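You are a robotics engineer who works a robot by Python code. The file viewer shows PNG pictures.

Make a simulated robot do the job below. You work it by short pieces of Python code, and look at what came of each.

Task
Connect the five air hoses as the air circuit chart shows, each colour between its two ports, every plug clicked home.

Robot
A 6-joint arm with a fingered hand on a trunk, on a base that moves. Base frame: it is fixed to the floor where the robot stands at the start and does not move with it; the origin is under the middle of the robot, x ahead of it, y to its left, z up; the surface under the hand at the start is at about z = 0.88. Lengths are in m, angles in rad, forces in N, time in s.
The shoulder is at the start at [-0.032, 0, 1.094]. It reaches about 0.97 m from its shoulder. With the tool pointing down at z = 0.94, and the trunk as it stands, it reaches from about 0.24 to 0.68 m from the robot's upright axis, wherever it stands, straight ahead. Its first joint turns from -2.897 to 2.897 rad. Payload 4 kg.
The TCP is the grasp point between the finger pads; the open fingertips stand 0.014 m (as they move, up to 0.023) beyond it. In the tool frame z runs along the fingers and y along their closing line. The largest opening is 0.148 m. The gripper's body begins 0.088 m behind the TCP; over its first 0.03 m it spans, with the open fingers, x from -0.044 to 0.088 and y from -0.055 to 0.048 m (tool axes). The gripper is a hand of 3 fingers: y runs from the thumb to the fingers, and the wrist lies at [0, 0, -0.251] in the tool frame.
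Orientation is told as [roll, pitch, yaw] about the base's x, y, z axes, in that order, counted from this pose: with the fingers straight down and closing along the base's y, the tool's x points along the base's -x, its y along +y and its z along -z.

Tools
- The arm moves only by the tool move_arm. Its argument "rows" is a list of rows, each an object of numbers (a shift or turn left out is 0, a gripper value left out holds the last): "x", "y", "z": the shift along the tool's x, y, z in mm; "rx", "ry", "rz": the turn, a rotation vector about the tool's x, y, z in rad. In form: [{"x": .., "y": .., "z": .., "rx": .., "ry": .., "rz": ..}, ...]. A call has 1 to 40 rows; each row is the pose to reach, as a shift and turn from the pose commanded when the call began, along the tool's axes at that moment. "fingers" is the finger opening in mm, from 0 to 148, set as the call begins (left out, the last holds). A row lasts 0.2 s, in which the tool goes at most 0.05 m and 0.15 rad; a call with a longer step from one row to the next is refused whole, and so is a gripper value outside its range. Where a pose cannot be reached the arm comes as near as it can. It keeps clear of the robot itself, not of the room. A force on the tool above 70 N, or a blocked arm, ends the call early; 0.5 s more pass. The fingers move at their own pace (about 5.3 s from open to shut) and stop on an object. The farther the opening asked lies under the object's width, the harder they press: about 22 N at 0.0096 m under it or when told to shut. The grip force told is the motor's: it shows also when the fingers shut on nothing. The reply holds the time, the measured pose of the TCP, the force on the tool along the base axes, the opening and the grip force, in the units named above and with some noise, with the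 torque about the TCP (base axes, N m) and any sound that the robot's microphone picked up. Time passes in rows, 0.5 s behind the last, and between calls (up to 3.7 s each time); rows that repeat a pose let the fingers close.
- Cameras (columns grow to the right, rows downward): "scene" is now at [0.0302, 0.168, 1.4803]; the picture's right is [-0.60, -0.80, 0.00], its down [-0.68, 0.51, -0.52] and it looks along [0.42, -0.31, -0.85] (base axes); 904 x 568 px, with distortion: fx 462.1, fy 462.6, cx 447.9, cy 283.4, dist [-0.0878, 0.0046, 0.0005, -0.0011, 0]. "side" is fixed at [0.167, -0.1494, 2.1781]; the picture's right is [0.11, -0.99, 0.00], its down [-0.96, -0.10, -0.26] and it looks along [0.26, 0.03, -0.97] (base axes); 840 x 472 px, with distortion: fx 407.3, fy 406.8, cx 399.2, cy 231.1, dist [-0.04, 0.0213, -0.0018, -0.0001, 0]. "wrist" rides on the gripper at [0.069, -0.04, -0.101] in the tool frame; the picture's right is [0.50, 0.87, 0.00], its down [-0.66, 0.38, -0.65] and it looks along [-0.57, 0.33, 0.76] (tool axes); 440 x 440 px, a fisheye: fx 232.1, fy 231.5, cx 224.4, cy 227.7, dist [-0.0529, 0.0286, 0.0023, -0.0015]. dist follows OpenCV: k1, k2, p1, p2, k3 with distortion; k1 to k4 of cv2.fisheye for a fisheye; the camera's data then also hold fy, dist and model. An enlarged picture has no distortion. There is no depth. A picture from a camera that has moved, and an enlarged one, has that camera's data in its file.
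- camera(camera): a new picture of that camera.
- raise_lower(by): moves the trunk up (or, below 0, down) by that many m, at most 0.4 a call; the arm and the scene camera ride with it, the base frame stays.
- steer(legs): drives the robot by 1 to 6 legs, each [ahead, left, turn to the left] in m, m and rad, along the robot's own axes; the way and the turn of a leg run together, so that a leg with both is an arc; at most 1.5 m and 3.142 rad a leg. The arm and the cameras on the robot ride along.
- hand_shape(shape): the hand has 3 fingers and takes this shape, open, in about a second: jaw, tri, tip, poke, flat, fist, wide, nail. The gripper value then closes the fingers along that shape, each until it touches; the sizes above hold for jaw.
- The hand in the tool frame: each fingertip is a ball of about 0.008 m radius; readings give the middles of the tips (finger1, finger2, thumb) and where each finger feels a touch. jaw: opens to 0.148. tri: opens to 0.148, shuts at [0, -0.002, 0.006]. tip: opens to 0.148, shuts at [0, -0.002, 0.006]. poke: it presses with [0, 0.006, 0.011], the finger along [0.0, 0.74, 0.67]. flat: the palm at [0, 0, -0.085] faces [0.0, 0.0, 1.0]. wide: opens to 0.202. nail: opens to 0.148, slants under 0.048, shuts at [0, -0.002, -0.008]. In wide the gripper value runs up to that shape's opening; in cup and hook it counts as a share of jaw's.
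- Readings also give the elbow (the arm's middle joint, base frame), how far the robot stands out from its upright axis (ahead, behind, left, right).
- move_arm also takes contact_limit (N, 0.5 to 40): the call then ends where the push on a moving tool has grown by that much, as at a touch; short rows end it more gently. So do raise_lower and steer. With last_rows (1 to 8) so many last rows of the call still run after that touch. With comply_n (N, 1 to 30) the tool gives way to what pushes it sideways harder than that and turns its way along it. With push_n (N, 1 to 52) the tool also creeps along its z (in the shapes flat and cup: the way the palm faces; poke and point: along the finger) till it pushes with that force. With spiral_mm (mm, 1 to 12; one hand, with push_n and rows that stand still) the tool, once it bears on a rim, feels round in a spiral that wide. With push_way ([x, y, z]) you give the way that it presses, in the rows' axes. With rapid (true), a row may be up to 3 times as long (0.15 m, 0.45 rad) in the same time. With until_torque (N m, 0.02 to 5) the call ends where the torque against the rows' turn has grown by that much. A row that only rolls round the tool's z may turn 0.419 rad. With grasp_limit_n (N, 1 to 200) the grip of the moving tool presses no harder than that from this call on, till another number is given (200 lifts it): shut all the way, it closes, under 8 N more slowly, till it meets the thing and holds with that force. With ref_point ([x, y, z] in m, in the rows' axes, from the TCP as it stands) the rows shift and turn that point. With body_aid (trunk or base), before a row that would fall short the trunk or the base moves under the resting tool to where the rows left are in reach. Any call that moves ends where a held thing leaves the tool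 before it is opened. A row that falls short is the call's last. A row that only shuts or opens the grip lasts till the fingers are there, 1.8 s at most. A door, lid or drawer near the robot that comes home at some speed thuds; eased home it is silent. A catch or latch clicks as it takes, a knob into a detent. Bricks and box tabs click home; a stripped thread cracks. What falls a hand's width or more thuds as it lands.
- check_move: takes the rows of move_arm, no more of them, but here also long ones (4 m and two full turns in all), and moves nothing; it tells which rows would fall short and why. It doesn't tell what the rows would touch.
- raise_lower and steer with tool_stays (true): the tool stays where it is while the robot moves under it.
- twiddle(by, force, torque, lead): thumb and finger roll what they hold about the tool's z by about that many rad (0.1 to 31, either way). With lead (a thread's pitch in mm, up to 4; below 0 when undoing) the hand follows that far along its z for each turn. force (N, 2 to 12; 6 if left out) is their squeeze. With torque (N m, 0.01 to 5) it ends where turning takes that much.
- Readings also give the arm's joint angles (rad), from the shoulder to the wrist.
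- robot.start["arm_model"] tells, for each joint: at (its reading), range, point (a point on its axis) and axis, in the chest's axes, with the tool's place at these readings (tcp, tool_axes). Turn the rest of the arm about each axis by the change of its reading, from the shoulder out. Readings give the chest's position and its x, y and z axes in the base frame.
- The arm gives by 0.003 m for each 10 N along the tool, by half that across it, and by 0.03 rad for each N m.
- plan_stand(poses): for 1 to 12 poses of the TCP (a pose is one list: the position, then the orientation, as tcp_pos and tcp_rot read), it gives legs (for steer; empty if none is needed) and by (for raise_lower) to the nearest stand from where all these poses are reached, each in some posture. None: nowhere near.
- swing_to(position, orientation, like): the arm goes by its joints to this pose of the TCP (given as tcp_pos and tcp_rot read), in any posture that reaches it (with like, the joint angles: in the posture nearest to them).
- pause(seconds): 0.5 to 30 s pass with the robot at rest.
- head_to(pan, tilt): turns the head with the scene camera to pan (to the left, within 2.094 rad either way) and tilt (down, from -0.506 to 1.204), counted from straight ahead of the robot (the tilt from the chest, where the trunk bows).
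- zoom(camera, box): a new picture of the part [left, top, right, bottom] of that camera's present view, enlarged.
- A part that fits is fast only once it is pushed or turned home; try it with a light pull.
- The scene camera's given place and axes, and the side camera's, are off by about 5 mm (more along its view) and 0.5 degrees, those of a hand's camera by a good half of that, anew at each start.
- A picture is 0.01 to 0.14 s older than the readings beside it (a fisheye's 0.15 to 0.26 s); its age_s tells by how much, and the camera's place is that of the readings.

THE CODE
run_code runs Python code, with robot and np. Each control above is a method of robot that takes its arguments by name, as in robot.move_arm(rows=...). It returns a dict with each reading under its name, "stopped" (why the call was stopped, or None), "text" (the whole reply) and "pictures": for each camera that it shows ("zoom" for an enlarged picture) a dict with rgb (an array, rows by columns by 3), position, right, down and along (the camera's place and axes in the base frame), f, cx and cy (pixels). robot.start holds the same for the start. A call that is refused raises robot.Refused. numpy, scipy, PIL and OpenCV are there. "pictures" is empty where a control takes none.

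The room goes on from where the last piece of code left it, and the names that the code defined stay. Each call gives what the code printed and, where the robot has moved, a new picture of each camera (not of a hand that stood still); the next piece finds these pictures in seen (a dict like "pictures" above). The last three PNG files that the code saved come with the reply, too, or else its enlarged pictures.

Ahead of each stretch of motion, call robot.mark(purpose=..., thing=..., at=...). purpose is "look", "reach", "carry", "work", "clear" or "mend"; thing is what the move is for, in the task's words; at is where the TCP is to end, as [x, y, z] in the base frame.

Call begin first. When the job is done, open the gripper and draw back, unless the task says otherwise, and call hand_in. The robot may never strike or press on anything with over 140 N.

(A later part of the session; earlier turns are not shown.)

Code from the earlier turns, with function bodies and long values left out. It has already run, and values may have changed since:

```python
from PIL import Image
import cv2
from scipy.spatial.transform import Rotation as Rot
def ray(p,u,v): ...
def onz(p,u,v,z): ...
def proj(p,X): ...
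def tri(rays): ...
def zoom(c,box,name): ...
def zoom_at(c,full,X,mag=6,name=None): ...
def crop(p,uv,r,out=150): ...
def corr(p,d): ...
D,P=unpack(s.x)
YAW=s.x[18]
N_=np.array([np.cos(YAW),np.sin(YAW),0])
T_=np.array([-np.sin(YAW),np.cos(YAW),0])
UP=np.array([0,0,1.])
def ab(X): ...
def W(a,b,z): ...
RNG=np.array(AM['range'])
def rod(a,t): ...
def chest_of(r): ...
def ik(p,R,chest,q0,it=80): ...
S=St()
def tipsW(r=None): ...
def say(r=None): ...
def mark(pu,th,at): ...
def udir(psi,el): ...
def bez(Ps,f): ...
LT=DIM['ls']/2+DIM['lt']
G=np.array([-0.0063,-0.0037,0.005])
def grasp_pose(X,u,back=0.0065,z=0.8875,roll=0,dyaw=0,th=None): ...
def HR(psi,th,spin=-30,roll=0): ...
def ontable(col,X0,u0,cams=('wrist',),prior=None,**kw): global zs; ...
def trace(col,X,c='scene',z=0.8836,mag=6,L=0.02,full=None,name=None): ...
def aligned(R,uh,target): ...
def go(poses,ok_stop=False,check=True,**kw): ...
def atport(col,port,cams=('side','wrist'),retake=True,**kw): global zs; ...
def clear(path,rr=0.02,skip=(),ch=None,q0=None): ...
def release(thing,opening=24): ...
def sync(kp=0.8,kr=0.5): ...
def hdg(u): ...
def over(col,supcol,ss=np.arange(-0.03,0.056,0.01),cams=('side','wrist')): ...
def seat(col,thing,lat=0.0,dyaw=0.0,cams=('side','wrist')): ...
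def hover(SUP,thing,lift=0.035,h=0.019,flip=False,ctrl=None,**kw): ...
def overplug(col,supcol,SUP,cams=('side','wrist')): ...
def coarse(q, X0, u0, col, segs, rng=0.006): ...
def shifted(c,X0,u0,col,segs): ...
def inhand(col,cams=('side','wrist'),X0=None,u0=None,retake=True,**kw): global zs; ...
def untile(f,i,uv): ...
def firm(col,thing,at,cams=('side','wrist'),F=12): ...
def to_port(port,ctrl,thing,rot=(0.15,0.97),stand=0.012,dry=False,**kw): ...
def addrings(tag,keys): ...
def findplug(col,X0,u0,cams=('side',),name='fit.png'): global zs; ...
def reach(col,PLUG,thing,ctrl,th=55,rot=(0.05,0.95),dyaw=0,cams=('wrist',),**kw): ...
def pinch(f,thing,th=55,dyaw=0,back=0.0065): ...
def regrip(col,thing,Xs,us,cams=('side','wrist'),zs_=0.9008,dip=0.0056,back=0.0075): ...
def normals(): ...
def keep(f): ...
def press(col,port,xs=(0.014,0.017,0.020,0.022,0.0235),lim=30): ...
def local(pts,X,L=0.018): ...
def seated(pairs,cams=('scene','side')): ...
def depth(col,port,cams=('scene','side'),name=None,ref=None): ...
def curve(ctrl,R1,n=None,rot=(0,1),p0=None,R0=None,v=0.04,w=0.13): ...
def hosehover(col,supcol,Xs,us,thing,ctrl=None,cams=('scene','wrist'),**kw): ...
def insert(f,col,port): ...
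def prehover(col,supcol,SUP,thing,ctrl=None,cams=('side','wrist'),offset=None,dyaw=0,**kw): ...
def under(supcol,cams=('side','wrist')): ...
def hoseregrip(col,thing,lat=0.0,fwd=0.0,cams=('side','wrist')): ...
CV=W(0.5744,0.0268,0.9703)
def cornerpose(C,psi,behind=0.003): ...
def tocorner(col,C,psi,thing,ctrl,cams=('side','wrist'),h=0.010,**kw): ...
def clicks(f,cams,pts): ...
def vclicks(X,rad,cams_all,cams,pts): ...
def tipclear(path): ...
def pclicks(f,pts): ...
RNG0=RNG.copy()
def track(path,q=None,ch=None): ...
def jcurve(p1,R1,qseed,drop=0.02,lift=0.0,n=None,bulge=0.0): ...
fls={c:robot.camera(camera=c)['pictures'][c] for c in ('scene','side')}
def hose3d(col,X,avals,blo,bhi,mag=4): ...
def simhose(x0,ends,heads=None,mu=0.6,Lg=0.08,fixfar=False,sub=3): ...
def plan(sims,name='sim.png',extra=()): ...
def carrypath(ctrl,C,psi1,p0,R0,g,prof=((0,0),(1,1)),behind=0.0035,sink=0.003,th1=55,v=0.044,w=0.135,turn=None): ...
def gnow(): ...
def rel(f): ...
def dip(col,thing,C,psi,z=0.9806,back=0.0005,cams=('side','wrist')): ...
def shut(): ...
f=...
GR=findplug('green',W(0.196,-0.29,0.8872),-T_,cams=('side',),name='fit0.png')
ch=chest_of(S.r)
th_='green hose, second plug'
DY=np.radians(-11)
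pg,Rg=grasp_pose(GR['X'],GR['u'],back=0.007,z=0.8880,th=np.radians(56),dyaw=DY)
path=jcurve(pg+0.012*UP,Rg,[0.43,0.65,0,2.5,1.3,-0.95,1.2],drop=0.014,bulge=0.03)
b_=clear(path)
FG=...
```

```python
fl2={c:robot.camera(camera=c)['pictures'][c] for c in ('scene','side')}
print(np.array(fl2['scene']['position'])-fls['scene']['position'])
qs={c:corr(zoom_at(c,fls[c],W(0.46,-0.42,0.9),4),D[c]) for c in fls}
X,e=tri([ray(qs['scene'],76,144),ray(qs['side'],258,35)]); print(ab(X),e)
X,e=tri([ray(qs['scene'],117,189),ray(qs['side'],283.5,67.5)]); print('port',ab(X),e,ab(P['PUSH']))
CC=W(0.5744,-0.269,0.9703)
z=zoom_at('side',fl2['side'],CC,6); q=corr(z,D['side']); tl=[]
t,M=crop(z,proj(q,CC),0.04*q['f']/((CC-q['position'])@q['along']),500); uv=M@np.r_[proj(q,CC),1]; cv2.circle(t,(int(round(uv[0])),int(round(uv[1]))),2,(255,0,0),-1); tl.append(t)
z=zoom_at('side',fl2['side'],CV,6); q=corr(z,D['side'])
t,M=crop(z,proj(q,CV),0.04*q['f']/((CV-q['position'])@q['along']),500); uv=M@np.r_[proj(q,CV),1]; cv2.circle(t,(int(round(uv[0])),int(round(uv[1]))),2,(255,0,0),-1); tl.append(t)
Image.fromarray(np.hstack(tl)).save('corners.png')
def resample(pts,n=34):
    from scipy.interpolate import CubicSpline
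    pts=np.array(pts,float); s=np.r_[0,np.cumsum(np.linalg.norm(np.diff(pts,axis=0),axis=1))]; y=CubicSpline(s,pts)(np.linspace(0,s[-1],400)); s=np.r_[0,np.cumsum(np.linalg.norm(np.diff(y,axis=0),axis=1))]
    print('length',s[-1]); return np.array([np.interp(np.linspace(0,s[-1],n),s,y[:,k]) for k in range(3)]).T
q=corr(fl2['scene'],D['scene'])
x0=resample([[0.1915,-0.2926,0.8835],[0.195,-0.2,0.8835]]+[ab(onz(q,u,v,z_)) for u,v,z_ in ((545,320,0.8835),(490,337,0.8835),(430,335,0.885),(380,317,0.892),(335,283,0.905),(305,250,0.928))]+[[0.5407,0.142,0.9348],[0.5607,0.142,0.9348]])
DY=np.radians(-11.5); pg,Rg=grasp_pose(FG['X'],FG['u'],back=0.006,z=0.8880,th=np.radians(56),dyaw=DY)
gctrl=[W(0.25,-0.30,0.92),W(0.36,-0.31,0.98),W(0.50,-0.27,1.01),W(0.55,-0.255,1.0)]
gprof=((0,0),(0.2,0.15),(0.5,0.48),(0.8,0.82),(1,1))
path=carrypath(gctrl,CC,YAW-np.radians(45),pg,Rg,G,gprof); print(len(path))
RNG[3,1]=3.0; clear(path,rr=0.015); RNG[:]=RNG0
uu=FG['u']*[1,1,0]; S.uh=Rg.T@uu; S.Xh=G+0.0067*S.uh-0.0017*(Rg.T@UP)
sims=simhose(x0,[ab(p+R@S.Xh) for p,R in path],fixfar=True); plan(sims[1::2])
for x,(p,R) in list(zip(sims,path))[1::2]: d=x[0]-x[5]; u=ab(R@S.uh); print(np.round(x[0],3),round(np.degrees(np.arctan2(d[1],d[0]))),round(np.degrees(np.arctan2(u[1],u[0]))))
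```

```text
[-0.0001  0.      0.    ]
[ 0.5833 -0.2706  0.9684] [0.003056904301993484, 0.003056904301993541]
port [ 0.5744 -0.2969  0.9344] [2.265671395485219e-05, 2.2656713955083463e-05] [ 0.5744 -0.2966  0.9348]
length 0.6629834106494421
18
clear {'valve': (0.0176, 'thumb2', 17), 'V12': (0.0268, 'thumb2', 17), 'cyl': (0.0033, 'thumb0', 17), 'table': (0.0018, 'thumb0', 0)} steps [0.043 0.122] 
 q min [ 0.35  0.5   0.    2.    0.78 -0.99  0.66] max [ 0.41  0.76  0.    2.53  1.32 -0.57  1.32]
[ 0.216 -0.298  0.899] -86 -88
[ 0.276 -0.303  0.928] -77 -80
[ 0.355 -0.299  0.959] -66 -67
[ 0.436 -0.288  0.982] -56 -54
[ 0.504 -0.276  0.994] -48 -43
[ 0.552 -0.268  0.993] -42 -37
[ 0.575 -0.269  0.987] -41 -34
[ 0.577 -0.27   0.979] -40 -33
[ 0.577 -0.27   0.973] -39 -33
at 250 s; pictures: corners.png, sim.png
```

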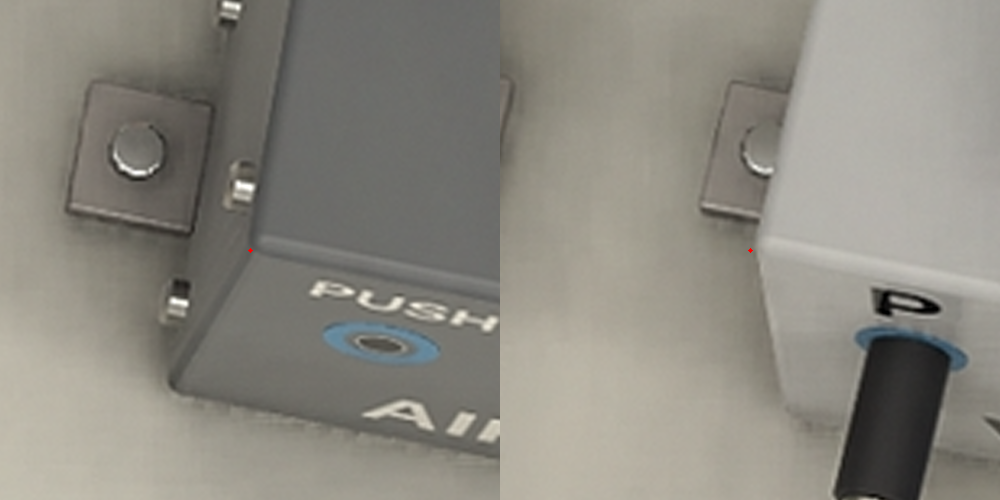

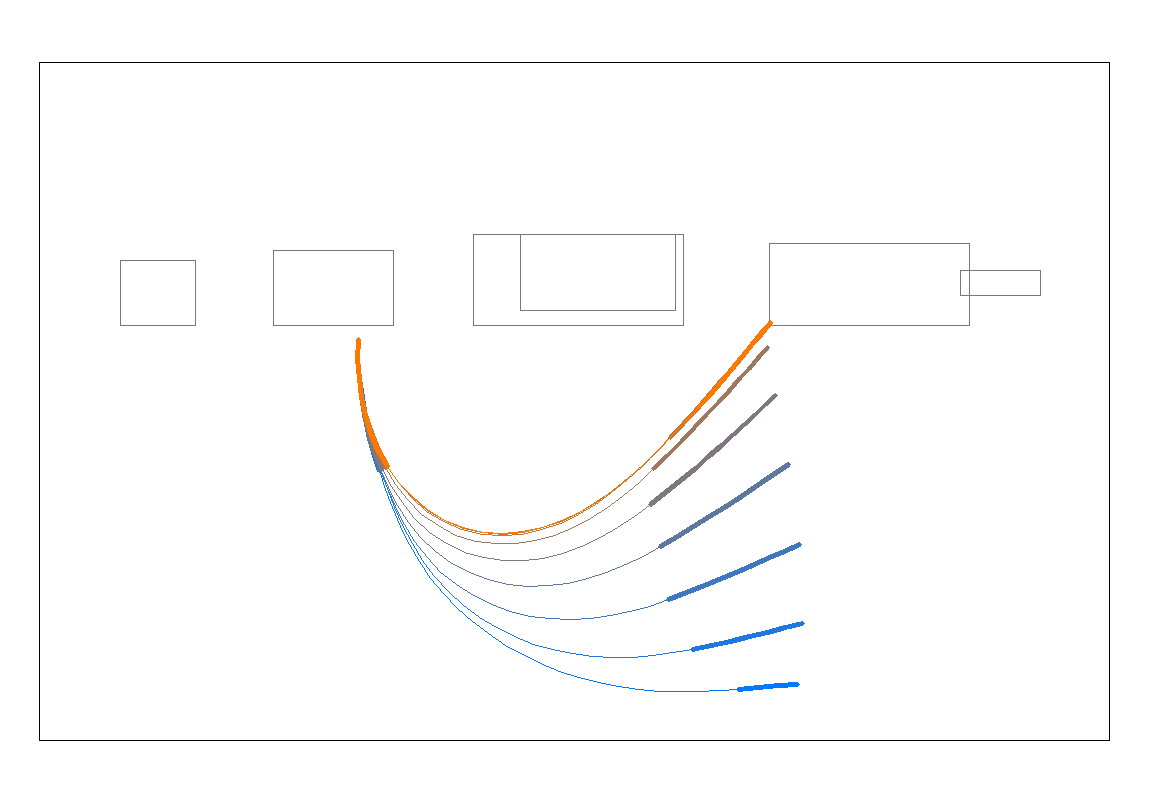

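```python
o,d=ray(qs['scene'],76,144); Xc=o+d*(0.5744-o@N_)/(d@N_); print(ab(Xc))
assert abs(Xc[2]-0.9703)<0.004
CC=W(0.5744,-0.2685,0.9703)
pinch(FG,th_,56,DY,back=0.006); normals()
path=carrypath(gctrl,CC,YAW-np.radians(46),S.p,S.R,gnow(),gprof,behind=0.004,sink=0.002,v=0.04)
mark('carry',th_,path[-1][0]); r=go(path); say(); normals()
def rel(f,C=None):
    u=f['u']; lf=np.cross(UP,u); lf/=np.linalg.norm(lf); up=np.cross(u,lf)
    for nm,t in zip(('C','A','B','apex'),tipsW()+[S.C]): d=t-f['X']; print(' ',nm,'along/left/up mm',np.round(np.array([d@u,d@lf,d@up])*1e3,1))
S.C=CC
f=inhand('green',('side','wrist'),X0=CC+0.008*UP+0.004*udir(YAW-0.7,0),u0=udir(YAW-np.radians(38),0.25),marks=[CC]); rel(f); print(ab(S.p))
```

```text
[ 0.5744 -0.2676  0.9749]
Traceback (most recent call last):
  File "code125", line 2, in <module>
    assert abs(Xc[2]-0.9703)<0.004
           ^^^^^^^^^^^^^^^^^^^^^^^
AssertionError
at 250 s; pictures: none, as the robot has not moved
```

```python
import os; print([x for x in os.listdir('.') if 'zoom' in x][:10])
tl=[]
def tile(z,q,C,pts,rad=0.035,out=450):
    t,M=crop(z,proj(q,C),rad*q['f']/((C-q['position'])@q['along']),out)
    for X,col in pts:
        uv=M@np.r_[proj(q,X),1]; cv2.circle(t,(int(round(uv[0])),int(round(uv[1]))),2,col,-1)
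    return t
def edgepts(b0,sg=-1): return [(W(0.5744+da,b0+sg*db,z_),col) for z_,col in ((0.9703,(255,0,0)),(0.9753,(0,255,0))) for da,db in ((0,0),(0,0.01),(0,0.02),(0,0.03),(0.01,0),(0.02,0),(0.03,0))]
tl.append(tile(fls['scene'],corr(fls['scene'],D['scene']),CC,edgepts(-0.269)))
z=zoom_at('scene',fl2['scene'],CV,6); tl.append(tile(z,corr(z,D['scene']),CV,edgepts(0.0268)))
Xr=W(0.657,-0.269,0.9703); z=zoom_at('scene',fl2['scene'],Xr,6); zr=corr(z,D['scene']); tl.append(tile(z,zr,Xr,[(W(0.657-da,-0.269-db,z_),col) for z_,col in ((0.9703,(255,0,0)),(0.9753,(0,255,0))) for da,db in ((0,0),(0,0.01),(0.01,0),(0.02,0),(0.03,0))]))
Image.fromarray(np.hstack(tl)).save('corners.png')
```

```text
[]
at 250 s; pictures: corners.png
```

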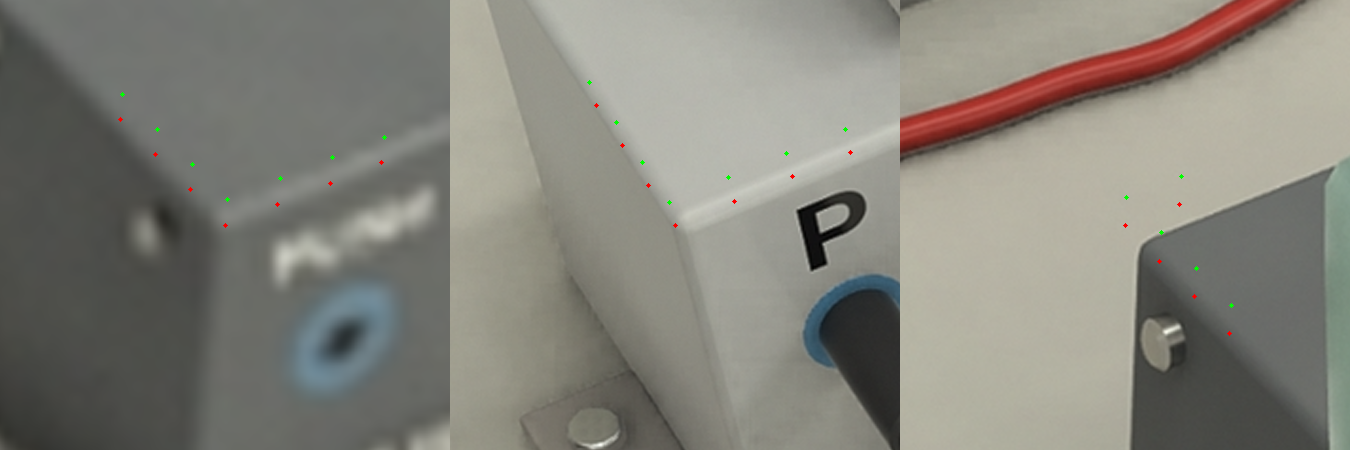

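```python
CC=W(0.5744,-0.268,0.9705)
pinch(FG,th_,56,DY,back=0.006); normals()
path=carrypath(gctrl,CC,YAW-np.radians(46),S.p,S.R,gnow(),gprof,behind=0.004,sink=0.002,v=0.04)
mark('carry',th_,path[-1][0]); r=go(path); say(); normals()
def rel(f,C=None):
    u=f['u']; lf=np.cross(UP,u); lf/=np.linalg.norm(lf); up=np.cross(u,lf)
    for nm,t in zip(('C','A','B','apex'),tipsW()+[S.C]): d=t-f['X']; print(' ',nm,'along/left/up mm',np.round(np.array([d@u,d@lf,d@up])*1e3,1))
S.C=CC
f=inhand('green',('side','wrist'),X0=CC+0.008*UP+0.004*udir(YAW-0.7,0),u0=udir(YAW-np.radians(38),0.25),marks=[CC]); rel(f); print(ab(S.p))
```

```text
down [1.2, -0.1, 7.1] [[0.1896, -0.3019, 0.9119], [0.1767, -0.2823, 0.8879], [0.2088, -0.2892, 0.8887]]
t: 252.4
tcp_pos: [0.1627, -0.3046, 0.8978]
tcp_rot: [0.636, 0.808, 2.063]
contact_force: [-0.4, -0.1, 1.5]
mean force: [0.98, -0.19, 4.34]
wrist_torque: [0.02, -0.01, 0.03]
width: 0.0154
gripper_force: 3.2
fingertips: [[0.0093, 0.0048, 0.0042], [-0.0121, 0.0086, 0.0059], [0.0004, -0.0148, 0.0041]]
touch: [-, [-0.0101, 0.0023, 0.005], [-0.0039, -0.012, 0.0087]]
joint angles: [0.408, 0.778, 0.0, 2.539, 1.3, -0.997, 1.356]
tips ab [[0.1906, -0.2962, 0.9042], [0.1786, -0.2857, 0.8893], [0.2049, -0.2892, 0.8897]]
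contact elevations [None, -6, -41] AB dist 0.0266 C r 0.0105
t: 254.6
tcp_pos: [0.4345, -0.3242, 1.0018]
tcp_rot: [0.628, 0.787, 2.774]
contact_force: [0.3, -0.3, 0.1]
wrist_torque: [0.01, 0.03, -0.03]
width: 0.0124
gripper_force: 0.0
fingertips: [[0.0108, 0.0068, 0.0057], [-0.012, 0.0074, 0.0061], [0.0001, -0.0145, 0.0055]]
joint angles: [0.358, 0.497, 0.0, 2.227, 1.038, -0.731, 0.7]
heard: thud
stopped in row 10: the held thing left the tool; the commanded pose is now the measured one
tips ab [[0.4699, -0.2903, 1.009], [0.4541, -0.2867, 0.9929], [0.4756, -0.2739, 0.9927]]
Traceback (most recent call last):
  File "code127", line 4, in <module>
    mark('carry',th_,path[-1][0]); r=go(path); say(); normals()
                                     ~~^^^^^^
  File "code37", line 17, in go
    say(); raise Halt('stopped')
           ^^^^^^^^^^^^^^^^^^^^^
Halt: stopped
at 255 s; pictures: scene, wrist, side
```

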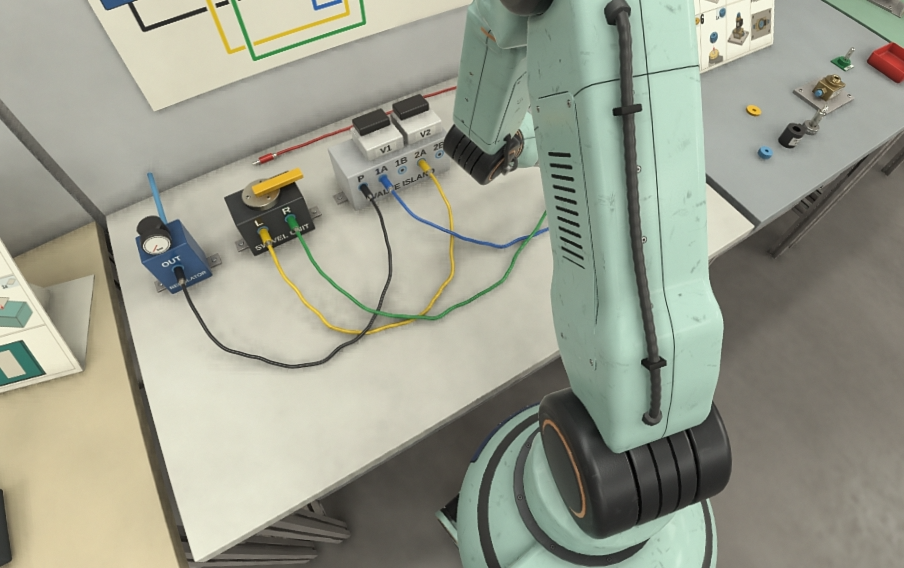

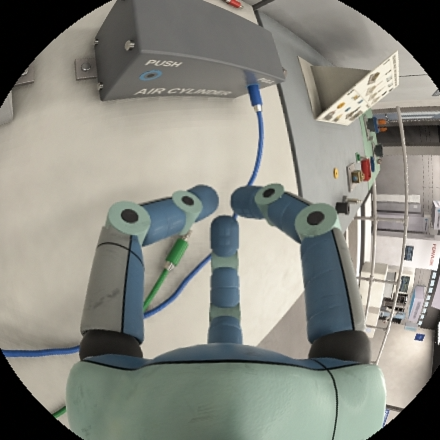

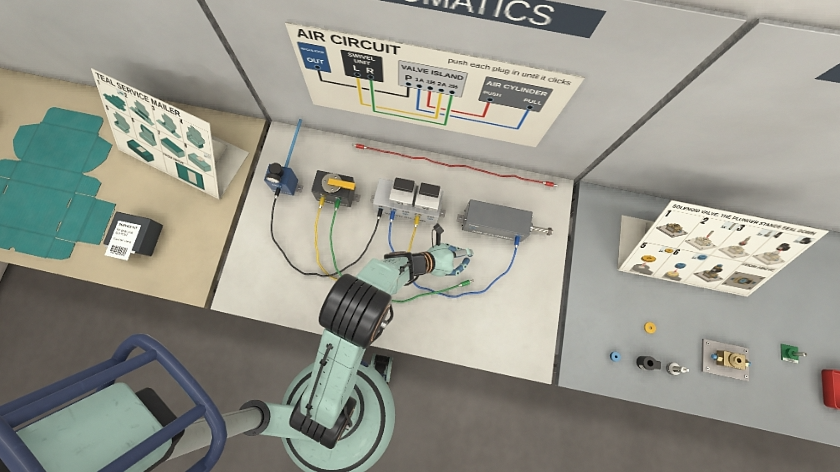

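```python
q=corr(seen['side'],D['side']); X0=onz(q,464,284,0.8872); print(ab(X0))
GR=findplug('green',X0,udir(YAW-np.radians(65),0),cams=('side','wrist'),name='fit0.png')
pts=trace('blue',GR['X'],'side',name='tr.png'); u=GR['u']; lf=np.cross(UP,u)
for nm,o in (('A',-0.02),('B',0.02)): print(nm,np.linalg.norm((pts-(GR['X']-0.007*u+o*lf))[:,:2],axis=1).min())
```

```text
[ 0.4002 -0.3064  0.8872]
on table [ 0.41   -0.3101  0.8869] [ 0.5169 -0.856  -0.0124] [-0.0018  0.0061 -0.0001 -0.0002] [49, 39]
A 0.014740188739293366
B 0.05403722125881721
at 255 s; pictures: fit0.png, tr.png
```

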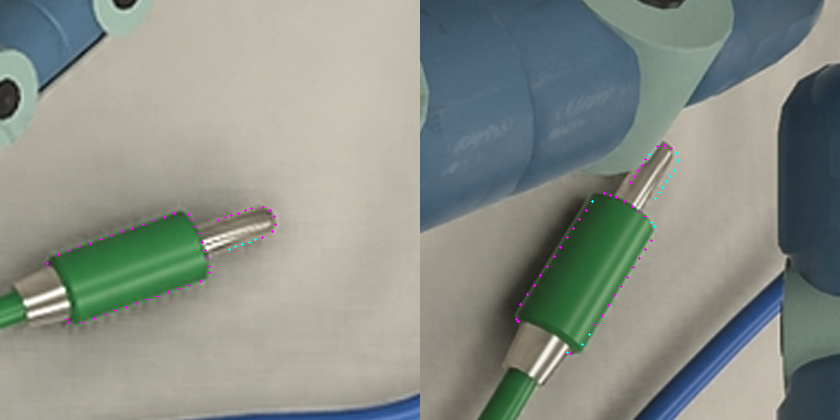

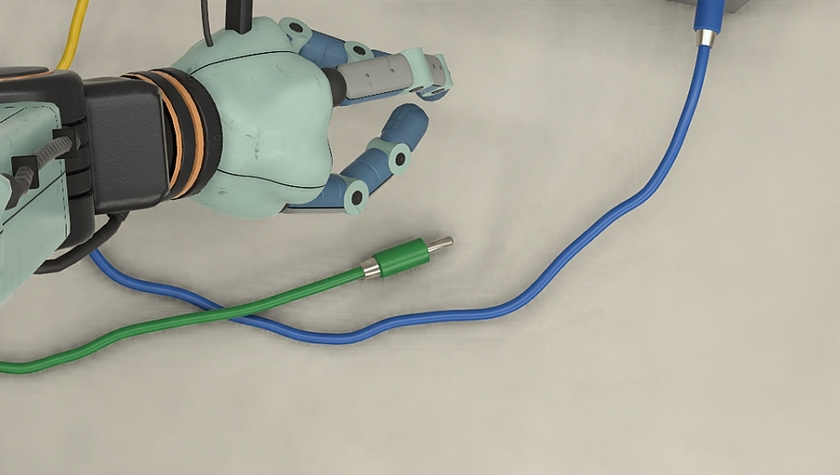

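```python
GR=findplug('green',GR['X'],GR['u'],cams=('side',),name=None)
pg,Rg=grasp_pose(GR['X'],GR['u'],back=0.007,z=0.8880,th=np.radians(55))
path=curve([pg+0.06*UP,pg+0.012*UP],Rg); clear(path)
mark('mend',th_,pg); r=go(path,fingers=24); say(); sync()
FG=ontable('green',GR['X'],GR['u'],('wrist',))
```

```text
on table [ 0.4036 -0.3093  0.8872] [ 0.5092 -0.8606 -0.002 ] [0.     0.0001] [47]
clear {'table': (0.0082, 'thumb0', 9)} steps [0.021 0.004] 
 q min [ 0.36  0.5   0.    2.24  0.64 -0.94  0.72] max [ 0.48  0.72  0.    2.36  1.02 -0.74  1.09]
t: 256.8
tcp_pos: [0.3684, -0.3428, 0.9087]
tcp_rot: [0.624, 0.791, 2.8]
contact_force: [0.1, 0.7, -0.6]
wrist_torque: [0.01, 0.0, 0.02]
width: 0.0245
gripper_force: 0.1
fingertips: [[0.017, 0.0101, 0.0059], [-0.0172, 0.0098, 0.0053], [0.0, -0.0204, 0.0061]]
joint angles: [0.483, 0.723, 0.0, 2.353, 0.625, -0.946, 1.089]
tips ab [[0.4086, -0.3186, 0.9216], [0.3851, -0.3122, 0.8975], [0.4153, -0.2949, 0.8968]]
sync mm [ 0.4 -1.3 -0.2] [-0.     0.004 -0.002]
on table [ 0.4024 -0.3069  0.8871] [ 0.5397 -0.8417 -0.0138] [-0.0001  0.    ] [32]
at 257 s; pictures: scene, wrist, side, fit.png
```

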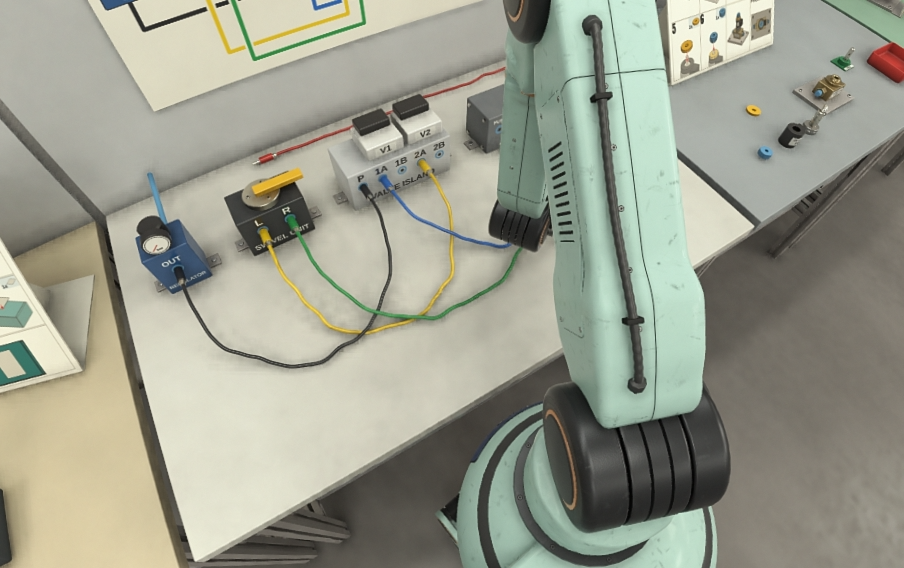

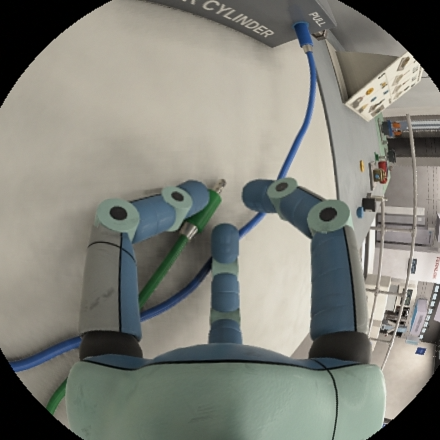

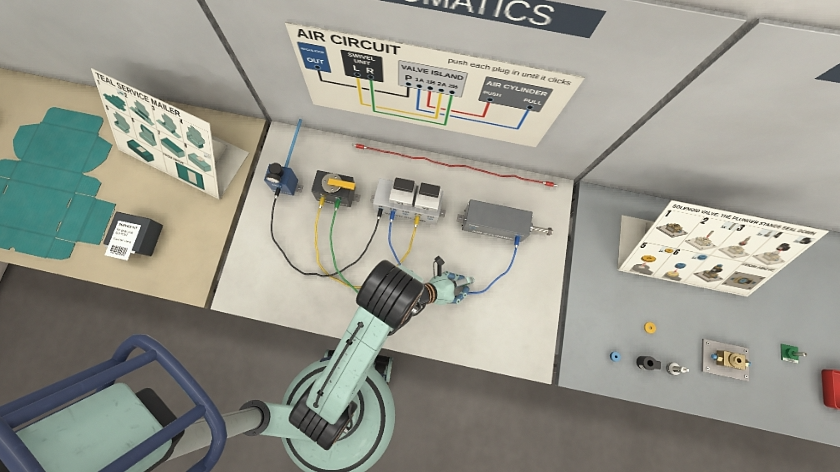

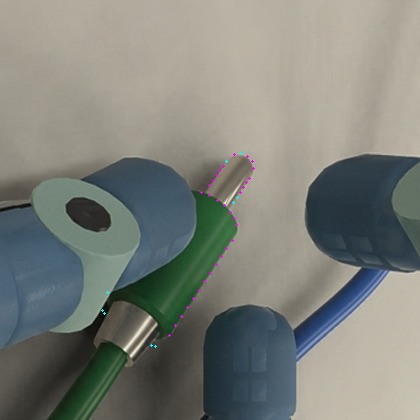

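```python
from scipy.interpolate import PchipInterpolator as PI_
def carrypath(ctrl,C,psi1,p0,R0,g,prof=((0,0),(1,1)),behind=0.004,sink=0.002,th1=55,v=0.04,w=0.135,pitch=15,R1=None):
    R1=HR(psi1,th1,0) if R1 is None else R1; m1=C-behind*udir(psi1,0)+(0.008-sink)*UP; m0=p0+R0@g
    cp=[m0]+list(ctrl)+[m1+0.010*UP]; fs=np.linspace(0,1,200); pts=np.array([bez(cp,f) for f in fs]); s_=np.r_[0,np.cumsum(np.linalg.norm(np.diff(pts,axis=0),axis=1))]
    wv=Rot.from_matrix(R0.T@R1).as_rotvec(); pr=np.array(prof,float); pf=PI_(pr[:,0],pr[:,1])
    def up(R,k): ax=np.cross(R[:,2],UP); return rod(ax/np.linalg.norm(ax),np.radians(pitch)*k)@R
    for n in range(6,37):
        out=[]
        for t in np.arange(1,n+1)/n:
            f=0.5*(6*t**2-8*t**3+3*t**4)+0.5*t*t*(3-2*t); m=bez(cp,np.interp(f*s_[-1],s_,fs)); k=np.clip((m[2]-m0[2])/0.085,0,1)
            R=up(R0@Rot.from_rotvec(wv*float(pf(f))).as_matrix(),k*k*(3-2*k)); out.append((m-R@g,R))
        out[-1]=(out[-1][0]-0.002*UP,out[-1][1])
        for h,k in ((0.004,0.95),(0.0015,0.65),(0.0005,0.25),(0,0)): R=up(R1,k); out.append((m1+h*UP-R@g,R))
        ps=[(p0,R0)]+out; a=max(np.linalg.norm(x[0]-y[0]) for x,y in zip(ps[:-1],ps[1:])); b=max(Rot.from_matrix(x[1].T@y[1]).magnitude() for x,y in zip(ps[:-1],ps[1:]))
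        if a<v and b<w: break
    return out
FG={'X':0.5*(FG['X']+GR['X']),'u':(FG['u']+GR['u'])*[1,1,0]}; FG['u']/=np.linalg.norm(FG['u'])
gctrl=[W(0.43,-0.30,0.94),W(0.50,-0.27,1.0),W(0.55,-0.255,1.0)]; gprof=((0,0),(0.5,0.6),(1,1))
pg,Rg=grasp_pose(FG['X'],FG['u'],back=0.0055,z=0.8880,th=np.radians(55))
b_=clear(carrypath(gctrl,CC,YAW-np.radians(40),pg,Rg,G,gprof,v=0.035),rr=0.015)
assert b_['valve'][0]>0.008 and b_['V12'][0]>0.008
pinch(FG,th_,55,0,back=0.0055); normals()
path=carrypath(gctrl,CC,YAW-np.radians(40),S.p,S.R,gnow(),gprof,v=0.035)
mark('carry',th_,path[-1][0]); r=go(path); say(); normals()
def rel(f,C=None):
    u=f['u']; lf=np.cross(UP,u); lf/=np.linalg.norm(lf); up=np.cross(u,lf)
    for nm,t in zip(('C','A','B','apex'),tipsW()+[S.C]): d=t-f['X']; print(' ',nm,'along/left/up mm',np.round(np.array([d@u,d@lf,d@up])*1e3,1))
S.C=CC
f=inhand('green',('side','wrist'),X0=CC+0.008*UP+0.004*udir(YAW-0.7,0),u0=udir(YAW-np.radians(40),0.25),marks=[CC]); rel(f); print(ab(S.p))
```

```text
clear {'valve': (0.0156, 'thumb2', 10), 'cyl': (0.0036, 'f20', 13), 'table': (0.0057, 'thumb0', 0)} steps [0.034 0.112] 
 q min [ 0.36  0.61  0.    2.03  0.48 -1.17  0.8 ] max [ 0.49  0.74  0.    2.36  0.59 -0.57  1.1 ]
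down [-1.2, 4.0, 14.2] [[0.4064, -0.3154, 0.9126], [0.3831, -0.3115, 0.8918], [0.4103, -0.2925, 0.8893]]
t: 258.7
tcp_pos: [0.367, -0.3403, 0.8971]
tcp_rot: [0.624, 0.789, 2.817]
contact_force: [-2.5, 1.7, 6.9]
mean force: [-1.96, 2.48, 10.04]
wrist_torque: [0.0, 0.13, -0.03]
width: 0.0142
gripper_force: 3.1
fingertips: [[0.0113, 0.0054, 0.004], [-0.0088, 0.0112, 0.0049], [-0.0001, -0.0145, 0.0046]]
touch: [-, [-0.008, 0.0047, 0.0057], [-0.0031, -0.0098, 0.0097]]
joint angles: [0.483, 0.759, 0.0, 2.349, 0.6, -0.969, 1.107]
tips ab [[0.4052, -0.3107, 0.9051], [0.3884, -0.3122, 0.8927], [0.4093, -0.2954, 0.8884]]
contact elevations [None, -23, -24] AB dist 0.0271 C r 0.0125
t: 261.9
tcp_pos: [0.5407, -0.318, 0.9848]
tcp_rot: [0.619, 0.79, 3.135]
contact_force: [-1.3, -0.4, 4.4]
wrist_torque: [-0.05, 0.01, 0.02]
width: 0.0142
gripper_force: 3.0
fingertips: [[0.0113, 0.0054, 0.004], [-0.0101, 0.0101, 0.0049], [-0.0006, -0.0138, 0.0065]]
touch: [[0.0073, 0.0052, 0.012], [-0.008, 0.0055, 0.0058], [-0.003, -0.0088, 0.0063]]
joint angles: [0.398, 0.613, 0.0, 2.037, 0.585, -0.574, 0.803]
tips ab [[0.5781, -0.2689, 0.9927], [0.5621, -0.2747, 0.9789], [0.5778, -0.2547, 0.975]]
contact elevations [-57, -10, 5] AB dist 0.0258 C r 0.0125
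plug [ 0.5756 -0.2705  0.9789] u [ 0.7744 -0.6108  0.1649] tip [ 0.5989 -0.2889  0.9838] ahead of pinch 8.2 above 0.5 off [-0.0001 -0.0002  0.      0.0001] [14, 20] | hand [-0.0004  0.002   0.0112] [0.6201 0.3265 0.7133]
  C along/left/up mm [ 3.2  2.8 13.5]
  A along/left/up mm [ -7.8 -11.7   1.4]
  B along/left/up mm [-8.6 13.8 -2.5]
  apex along/left/up mm [-3.9  1.2 -7.8]
[ 0.5709 -0.264   0.9831]
at 262 s; pictures: scene, wrist, side, fit.png
```

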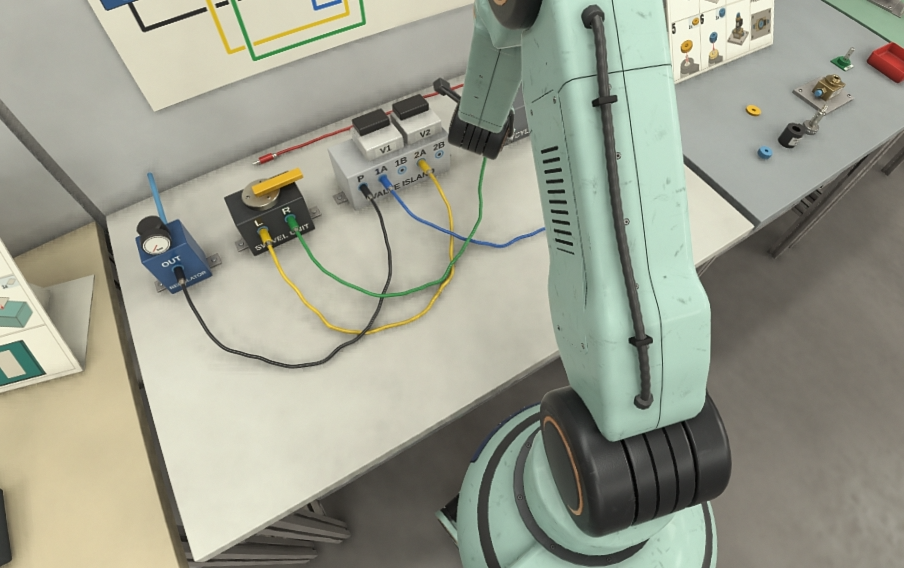

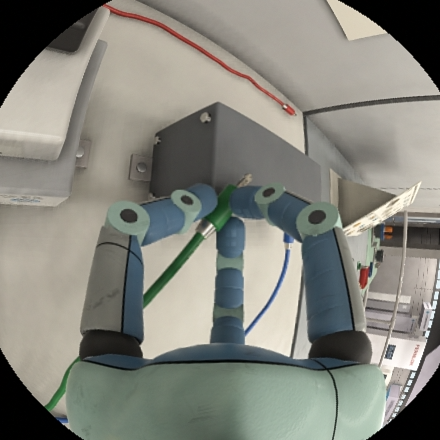

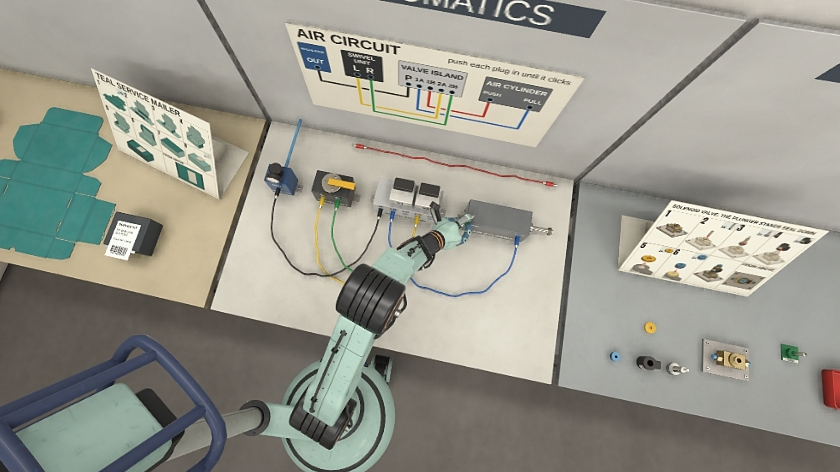

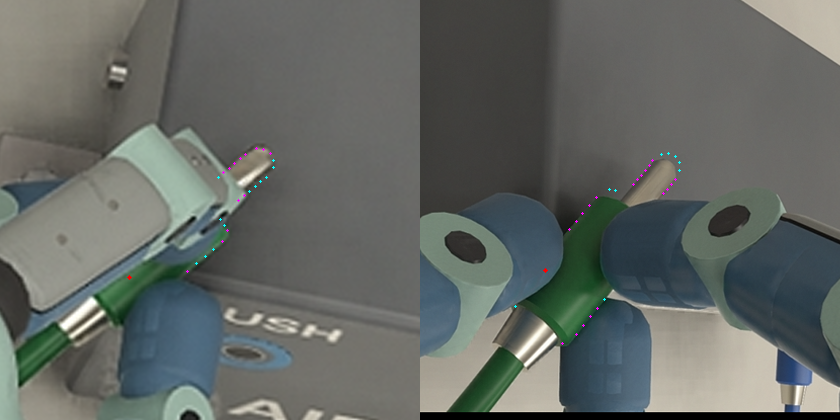

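```python
f=dip('green',th_,CC,YAW-np.radians(40),z=0.9803,back=-0.0018)
```

```text
t: 262.6
tcp_pos: [0.5431, -0.3193, 0.981]
tcp_rot: [0.618, 0.786, 3.132]
contact_force: [-0.8, 0.3, 3.0]
wrist_torque: [-0.02, -0.03, -0.01]
width: 0.018
gripper_force: 0.1
fingertips: [[0.0135, 0.0071, 0.0051], [-0.011, 0.0111, 0.0055], [0.0, -0.015, 0.006]]
touch: [[0.01, 0.0056, 0.0113], [-0.0062, 0.0061, 0.0038], -]
joint angles: [0.4, 0.623, 0.0, 2.028, 0.581, -0.574, 0.805]
tips ab [[0.5823, -0.2718, 0.9905], [0.564, -0.277, 0.9746], [0.5808, -0.2544, 0.9714]]
contact elevations [-66, 19, None] AB dist 0.0283 C r 0.0153
plug [ 0.5771 -0.2711  0.9793] u [ 0.7724 -0.6346 -0.0263] tip [ 0.6003 -0.2902  0.9785] ahead of pinch 6.9 above 6.5 off [ 0.001  -0.0008  0.0001  0.0001] [11, 18] | hand [0.0019 0.0036 0.0079] [0.4849 0.2686 0.8323]
  C along/left/up mm [ 4.3  2.8 11.3]
  A along/left/up mm [ -6.2 -12.9  -4.9]
  B along/left/up mm [-7.5 15.2 -8.1]
  apex along/left/up mm [-3.8  0.7 -8.9]
at 263 s; pictures: scene, wrist, side, fit.png
```

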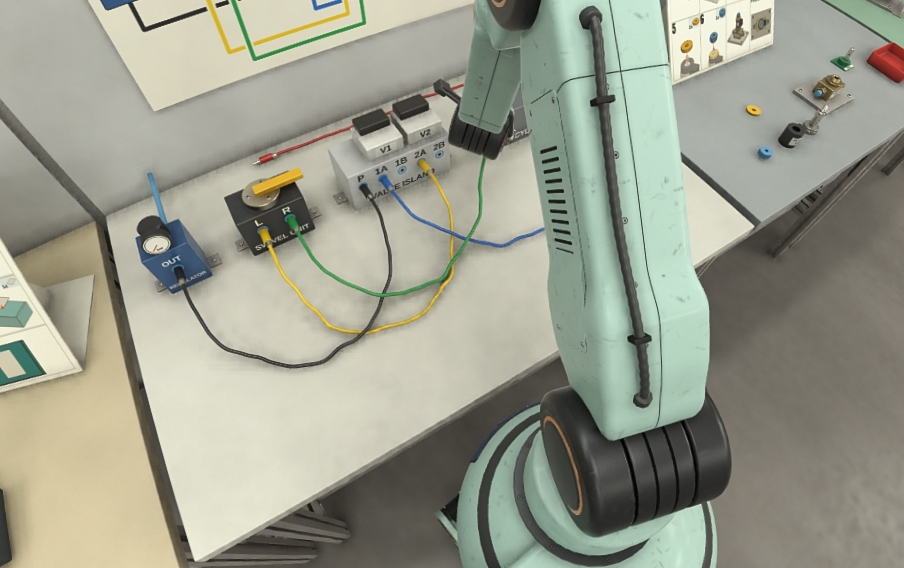

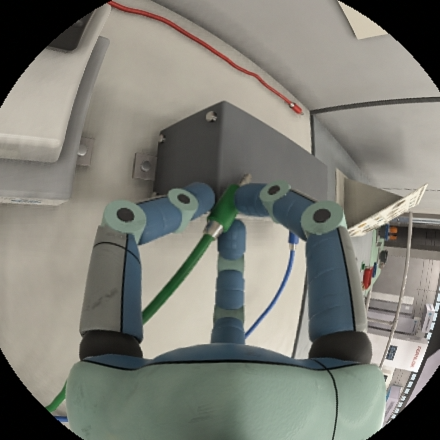

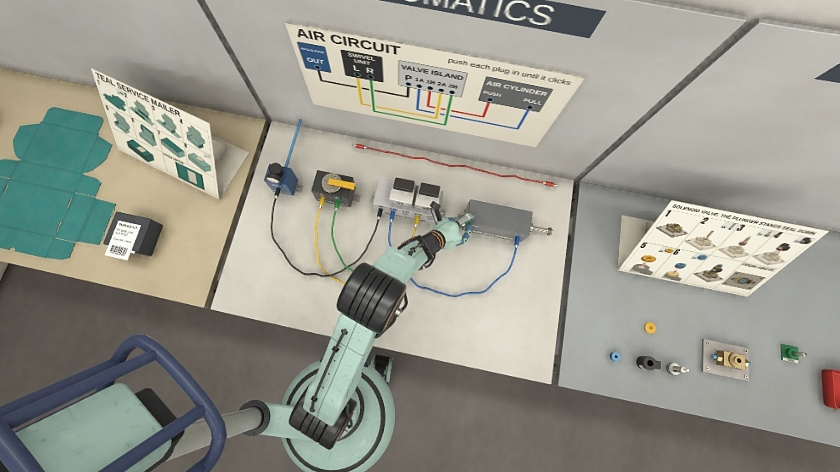

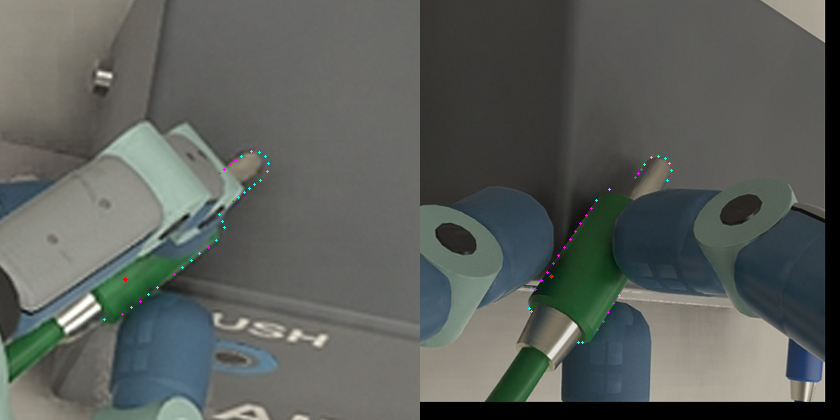

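```python
def to_port(port,ctrl,thing,rot=(0.15,0.97),stand=0.012,dry=False,roll=0,**kw):
    Ri=rod(N_,np.radians(roll))@aligned(HR(YAW,60,0),S.uh,N_); pe=P[port]-stand*N_-Ri@(S.Xh+LT*S.uh)
    path=curve(list(ctrl)+[pe-0.04*N_,pe],Ri,rot=rot,**kw)
    if dry: clear(path,rr=0.013); return path
    mark('carry',thing,pe); r=go(path); say(); sync(); return r
shut()
ctrl=[S.p+0.03*UP-0.02*N_+0.01*T_,W(0.50,-0.20,0.975)]
path=to_port('2B',ctrl,th_,rot=(0.1,0.95),stand=0.014,roll=10,dry=True)
if tipclear(path[1:])>3:
    to_port('2B',ctrl,th_,rot=(0.1,0.95),stand=0.014,roll=10); normals()
    inhand('green',name=None); f=atport('green','2B',cams=('side','wrist'))
```

```text
t: 264.2
tcp_pos: [0.5432, -0.3215, 0.9804]
tcp_rot: [0.621, 0.79, 3.134]
contact_force: [1.1, -1.2, 3.8]
mean force: [0.14, -0.95, 2.86]
wrist_torque: [-0.08, -0.09, -0.01]
width: 0.0146
gripper_force: 12.5
fingertips: [[0.0152, 0.0067, 0.005], [-0.0088, 0.0089, 0.0048], [0.0, -0.0117, 0.0046]]
touch: [[0.0114, 0.0064, 0.0109], [-0.0052, 0.0042, 0.0038], [0.0005, -0.0063, 0.0034]]
joint angles: [0.4, 0.628, 0.0, 2.026, 0.578, -0.579, 0.81]
tips ab [[0.5839, -0.2735, 0.9911], [0.5662, -0.2768, 0.975], [0.5792, -0.2587, 0.973]]
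contact elevations [-62, 12, 36] AB dist 0.0224 C r 0.0166
clear {'valve': (0.0198, 'thumb2', 0), 'cyl': (0.0043, 'f20', 0)} steps [0.024 0.101] 
 q min [ 0.4   0.55  0.    2.04 -0.51 -1.08  0.8 ] max [ 0.57  0.73  0.    2.39  0.58 -0.58  1.31]
plug clearance mm [np.float64(4.4), np.float64(8.0), np.float64(27.3), np.float64(41.1), np.float64(32.9), np.float64(31.6), np.float64(27.4), np.float64(19.0), np.float64(13.3), np.float64(11.0), np.float64(10.7)]
t: 266.8
tcp_pos: [0.5023, -0.2071, 0.941]
tcp_rot: [0.557, 1.001, -2.59]
contact_force: [-0.5, -1.1, -1.2]
wrist_torque: [0.03, -0.05, -0.02]
width: 0.0155
gripper_force: 8.5
fingertips: [[0.0119, 0.0051, 0.0038], [-0.0093, 0.008, 0.0049], [0.0, -0.0132, 0.0048]]
touch: [[0.0075, 0.0039, 0.0061], [-0.0058, 0.004, 0.0041], [0.0, -0.0074, 0.0038]]
joint angles: [0.562, 0.724, 0.0, 2.307, -0.504, -1.079, 1.309]
tips ab [[0.5296, -0.1573, 0.9507], [0.522, -0.1669, 0.9332], [0.5225, -0.1438, 0.935]]
sync mm [-0.7  1.   1.4] [-0.001  0.001 -0.001]
contact elevations [-87, 24, 21] AB dist 0.0232 C r 0.0129
plug [ 0.5293 -0.1569  0.9386] u [ 0.9979 -0.0313 -0.0567] tip [ 0.5593 -0.1579  0.9369] ahead of pinch 6.8 above 4.9 off [ 0.0003 -0.0006  0.0001  0.    ] [24, 28] | hand [0.0017 0.0013 0.009 ] [0.3704 0.1731 0.9126]
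side ring offset mm [-0.26 -0.28  0.28] 52
wrist ring offset mm [ 0.24  0.14 -0.05] 60
tip-port mm [-14.2  -0.2   1.1] u [ 0.9981 -0.0267 -0.0549] sd [0.0002 0.0001 0.0003 0.0043 0.0085] [22, 28] off [ 0.0001  0.0001 -0.     -0.0001]
at 267 s; pictures: scene, wrist, side, fit.png
```

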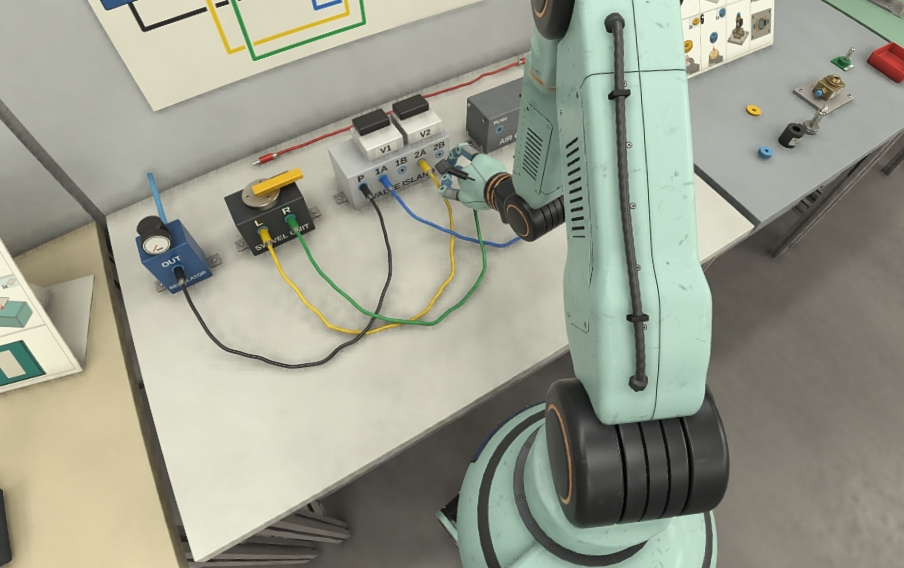

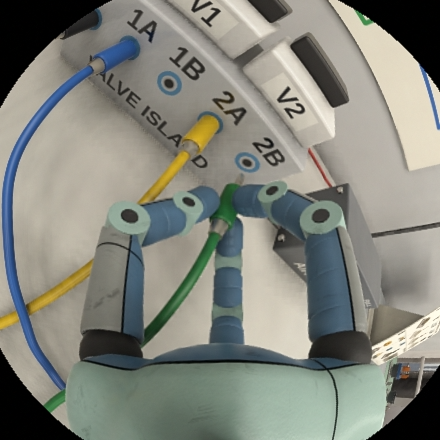

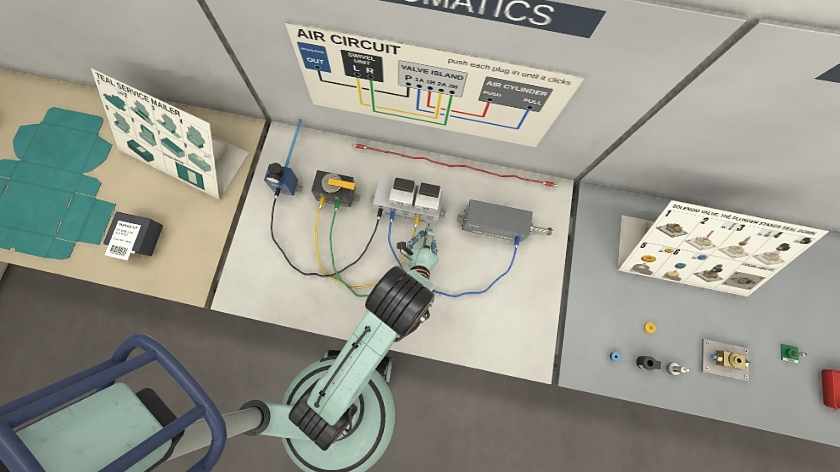

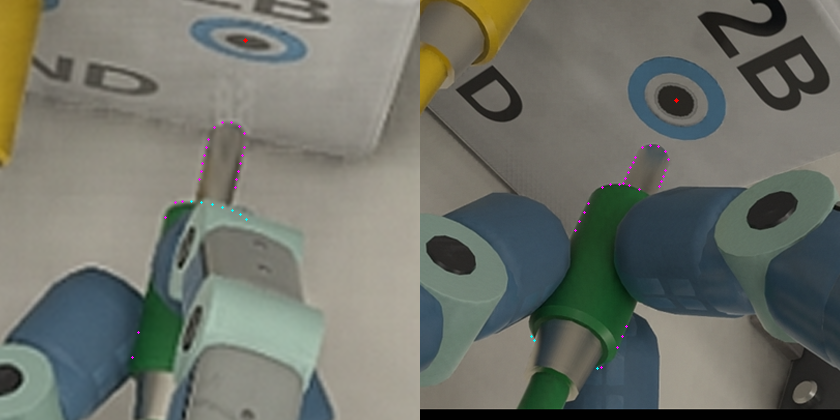

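```python
keep(f); insert(f,'green','2B')
RL=findplug('red',W(0.798,0.128,0.8872),T_,cams=('side','scene'),name='fit0.png')
RR=findplug('red',W(0.798,-0.535,0.8872),-T_,cams=('side',),name='fit1.png')
zoom('side',[330,100,590,246],'redtop')
```

```text
hand [0.0009 0.0017 0.0103] [0.3735 0.1693 0.9121]
entered [-3.1, -0.2, 1.0] None depth 0.005046791275952923
t: 270.6
tcp_pos: [0.5344, -0.2114, 0.9374]
tcp_rot: [0.612, 1.048, -2.512]
contact_force: [-16.8, 0.1, 2.3]
wrist_torque: [0.0, -0.06, 0.12]
width: 0.0156
gripper_force: 22.3
fingertips: [[0.0114, 0.0065, 0.0031], [-0.0094, 0.007, 0.0043], [0.0003, -0.0123, 0.0043]]
touch: [[0.0083, 0.0045, 0.0097], [-0.0055, 0.0037, 0.004], [0.0001, -0.0068, 0.0031]]
joint angles: [0.552, 0.787, 0.0, 2.199, -0.536, -1.094, 1.34]
heard: snap
tips ab [[0.5609, -0.1597, 0.9479], [0.5543, -0.167, 0.9295], [0.5546, -0.1456, 0.9324]]
depth 0.018280408781948695
pull [8.0899 0.503  2.    ] depth 0.015643691107862387 None
on table [0.7976 0.1268 0.8871] [-0.009   1.      0.0038] [-0.0003  0.0001  0.0002 -0.0001] [53, 51]
on table [ 0.7982 -0.5345  0.8872] [-0.0045 -1.      0.0017] [0.0001 0.0001] [51]
at 272 s; pictures: scene, wrist, side, fit0.png, fit1.png, redtop.png
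```

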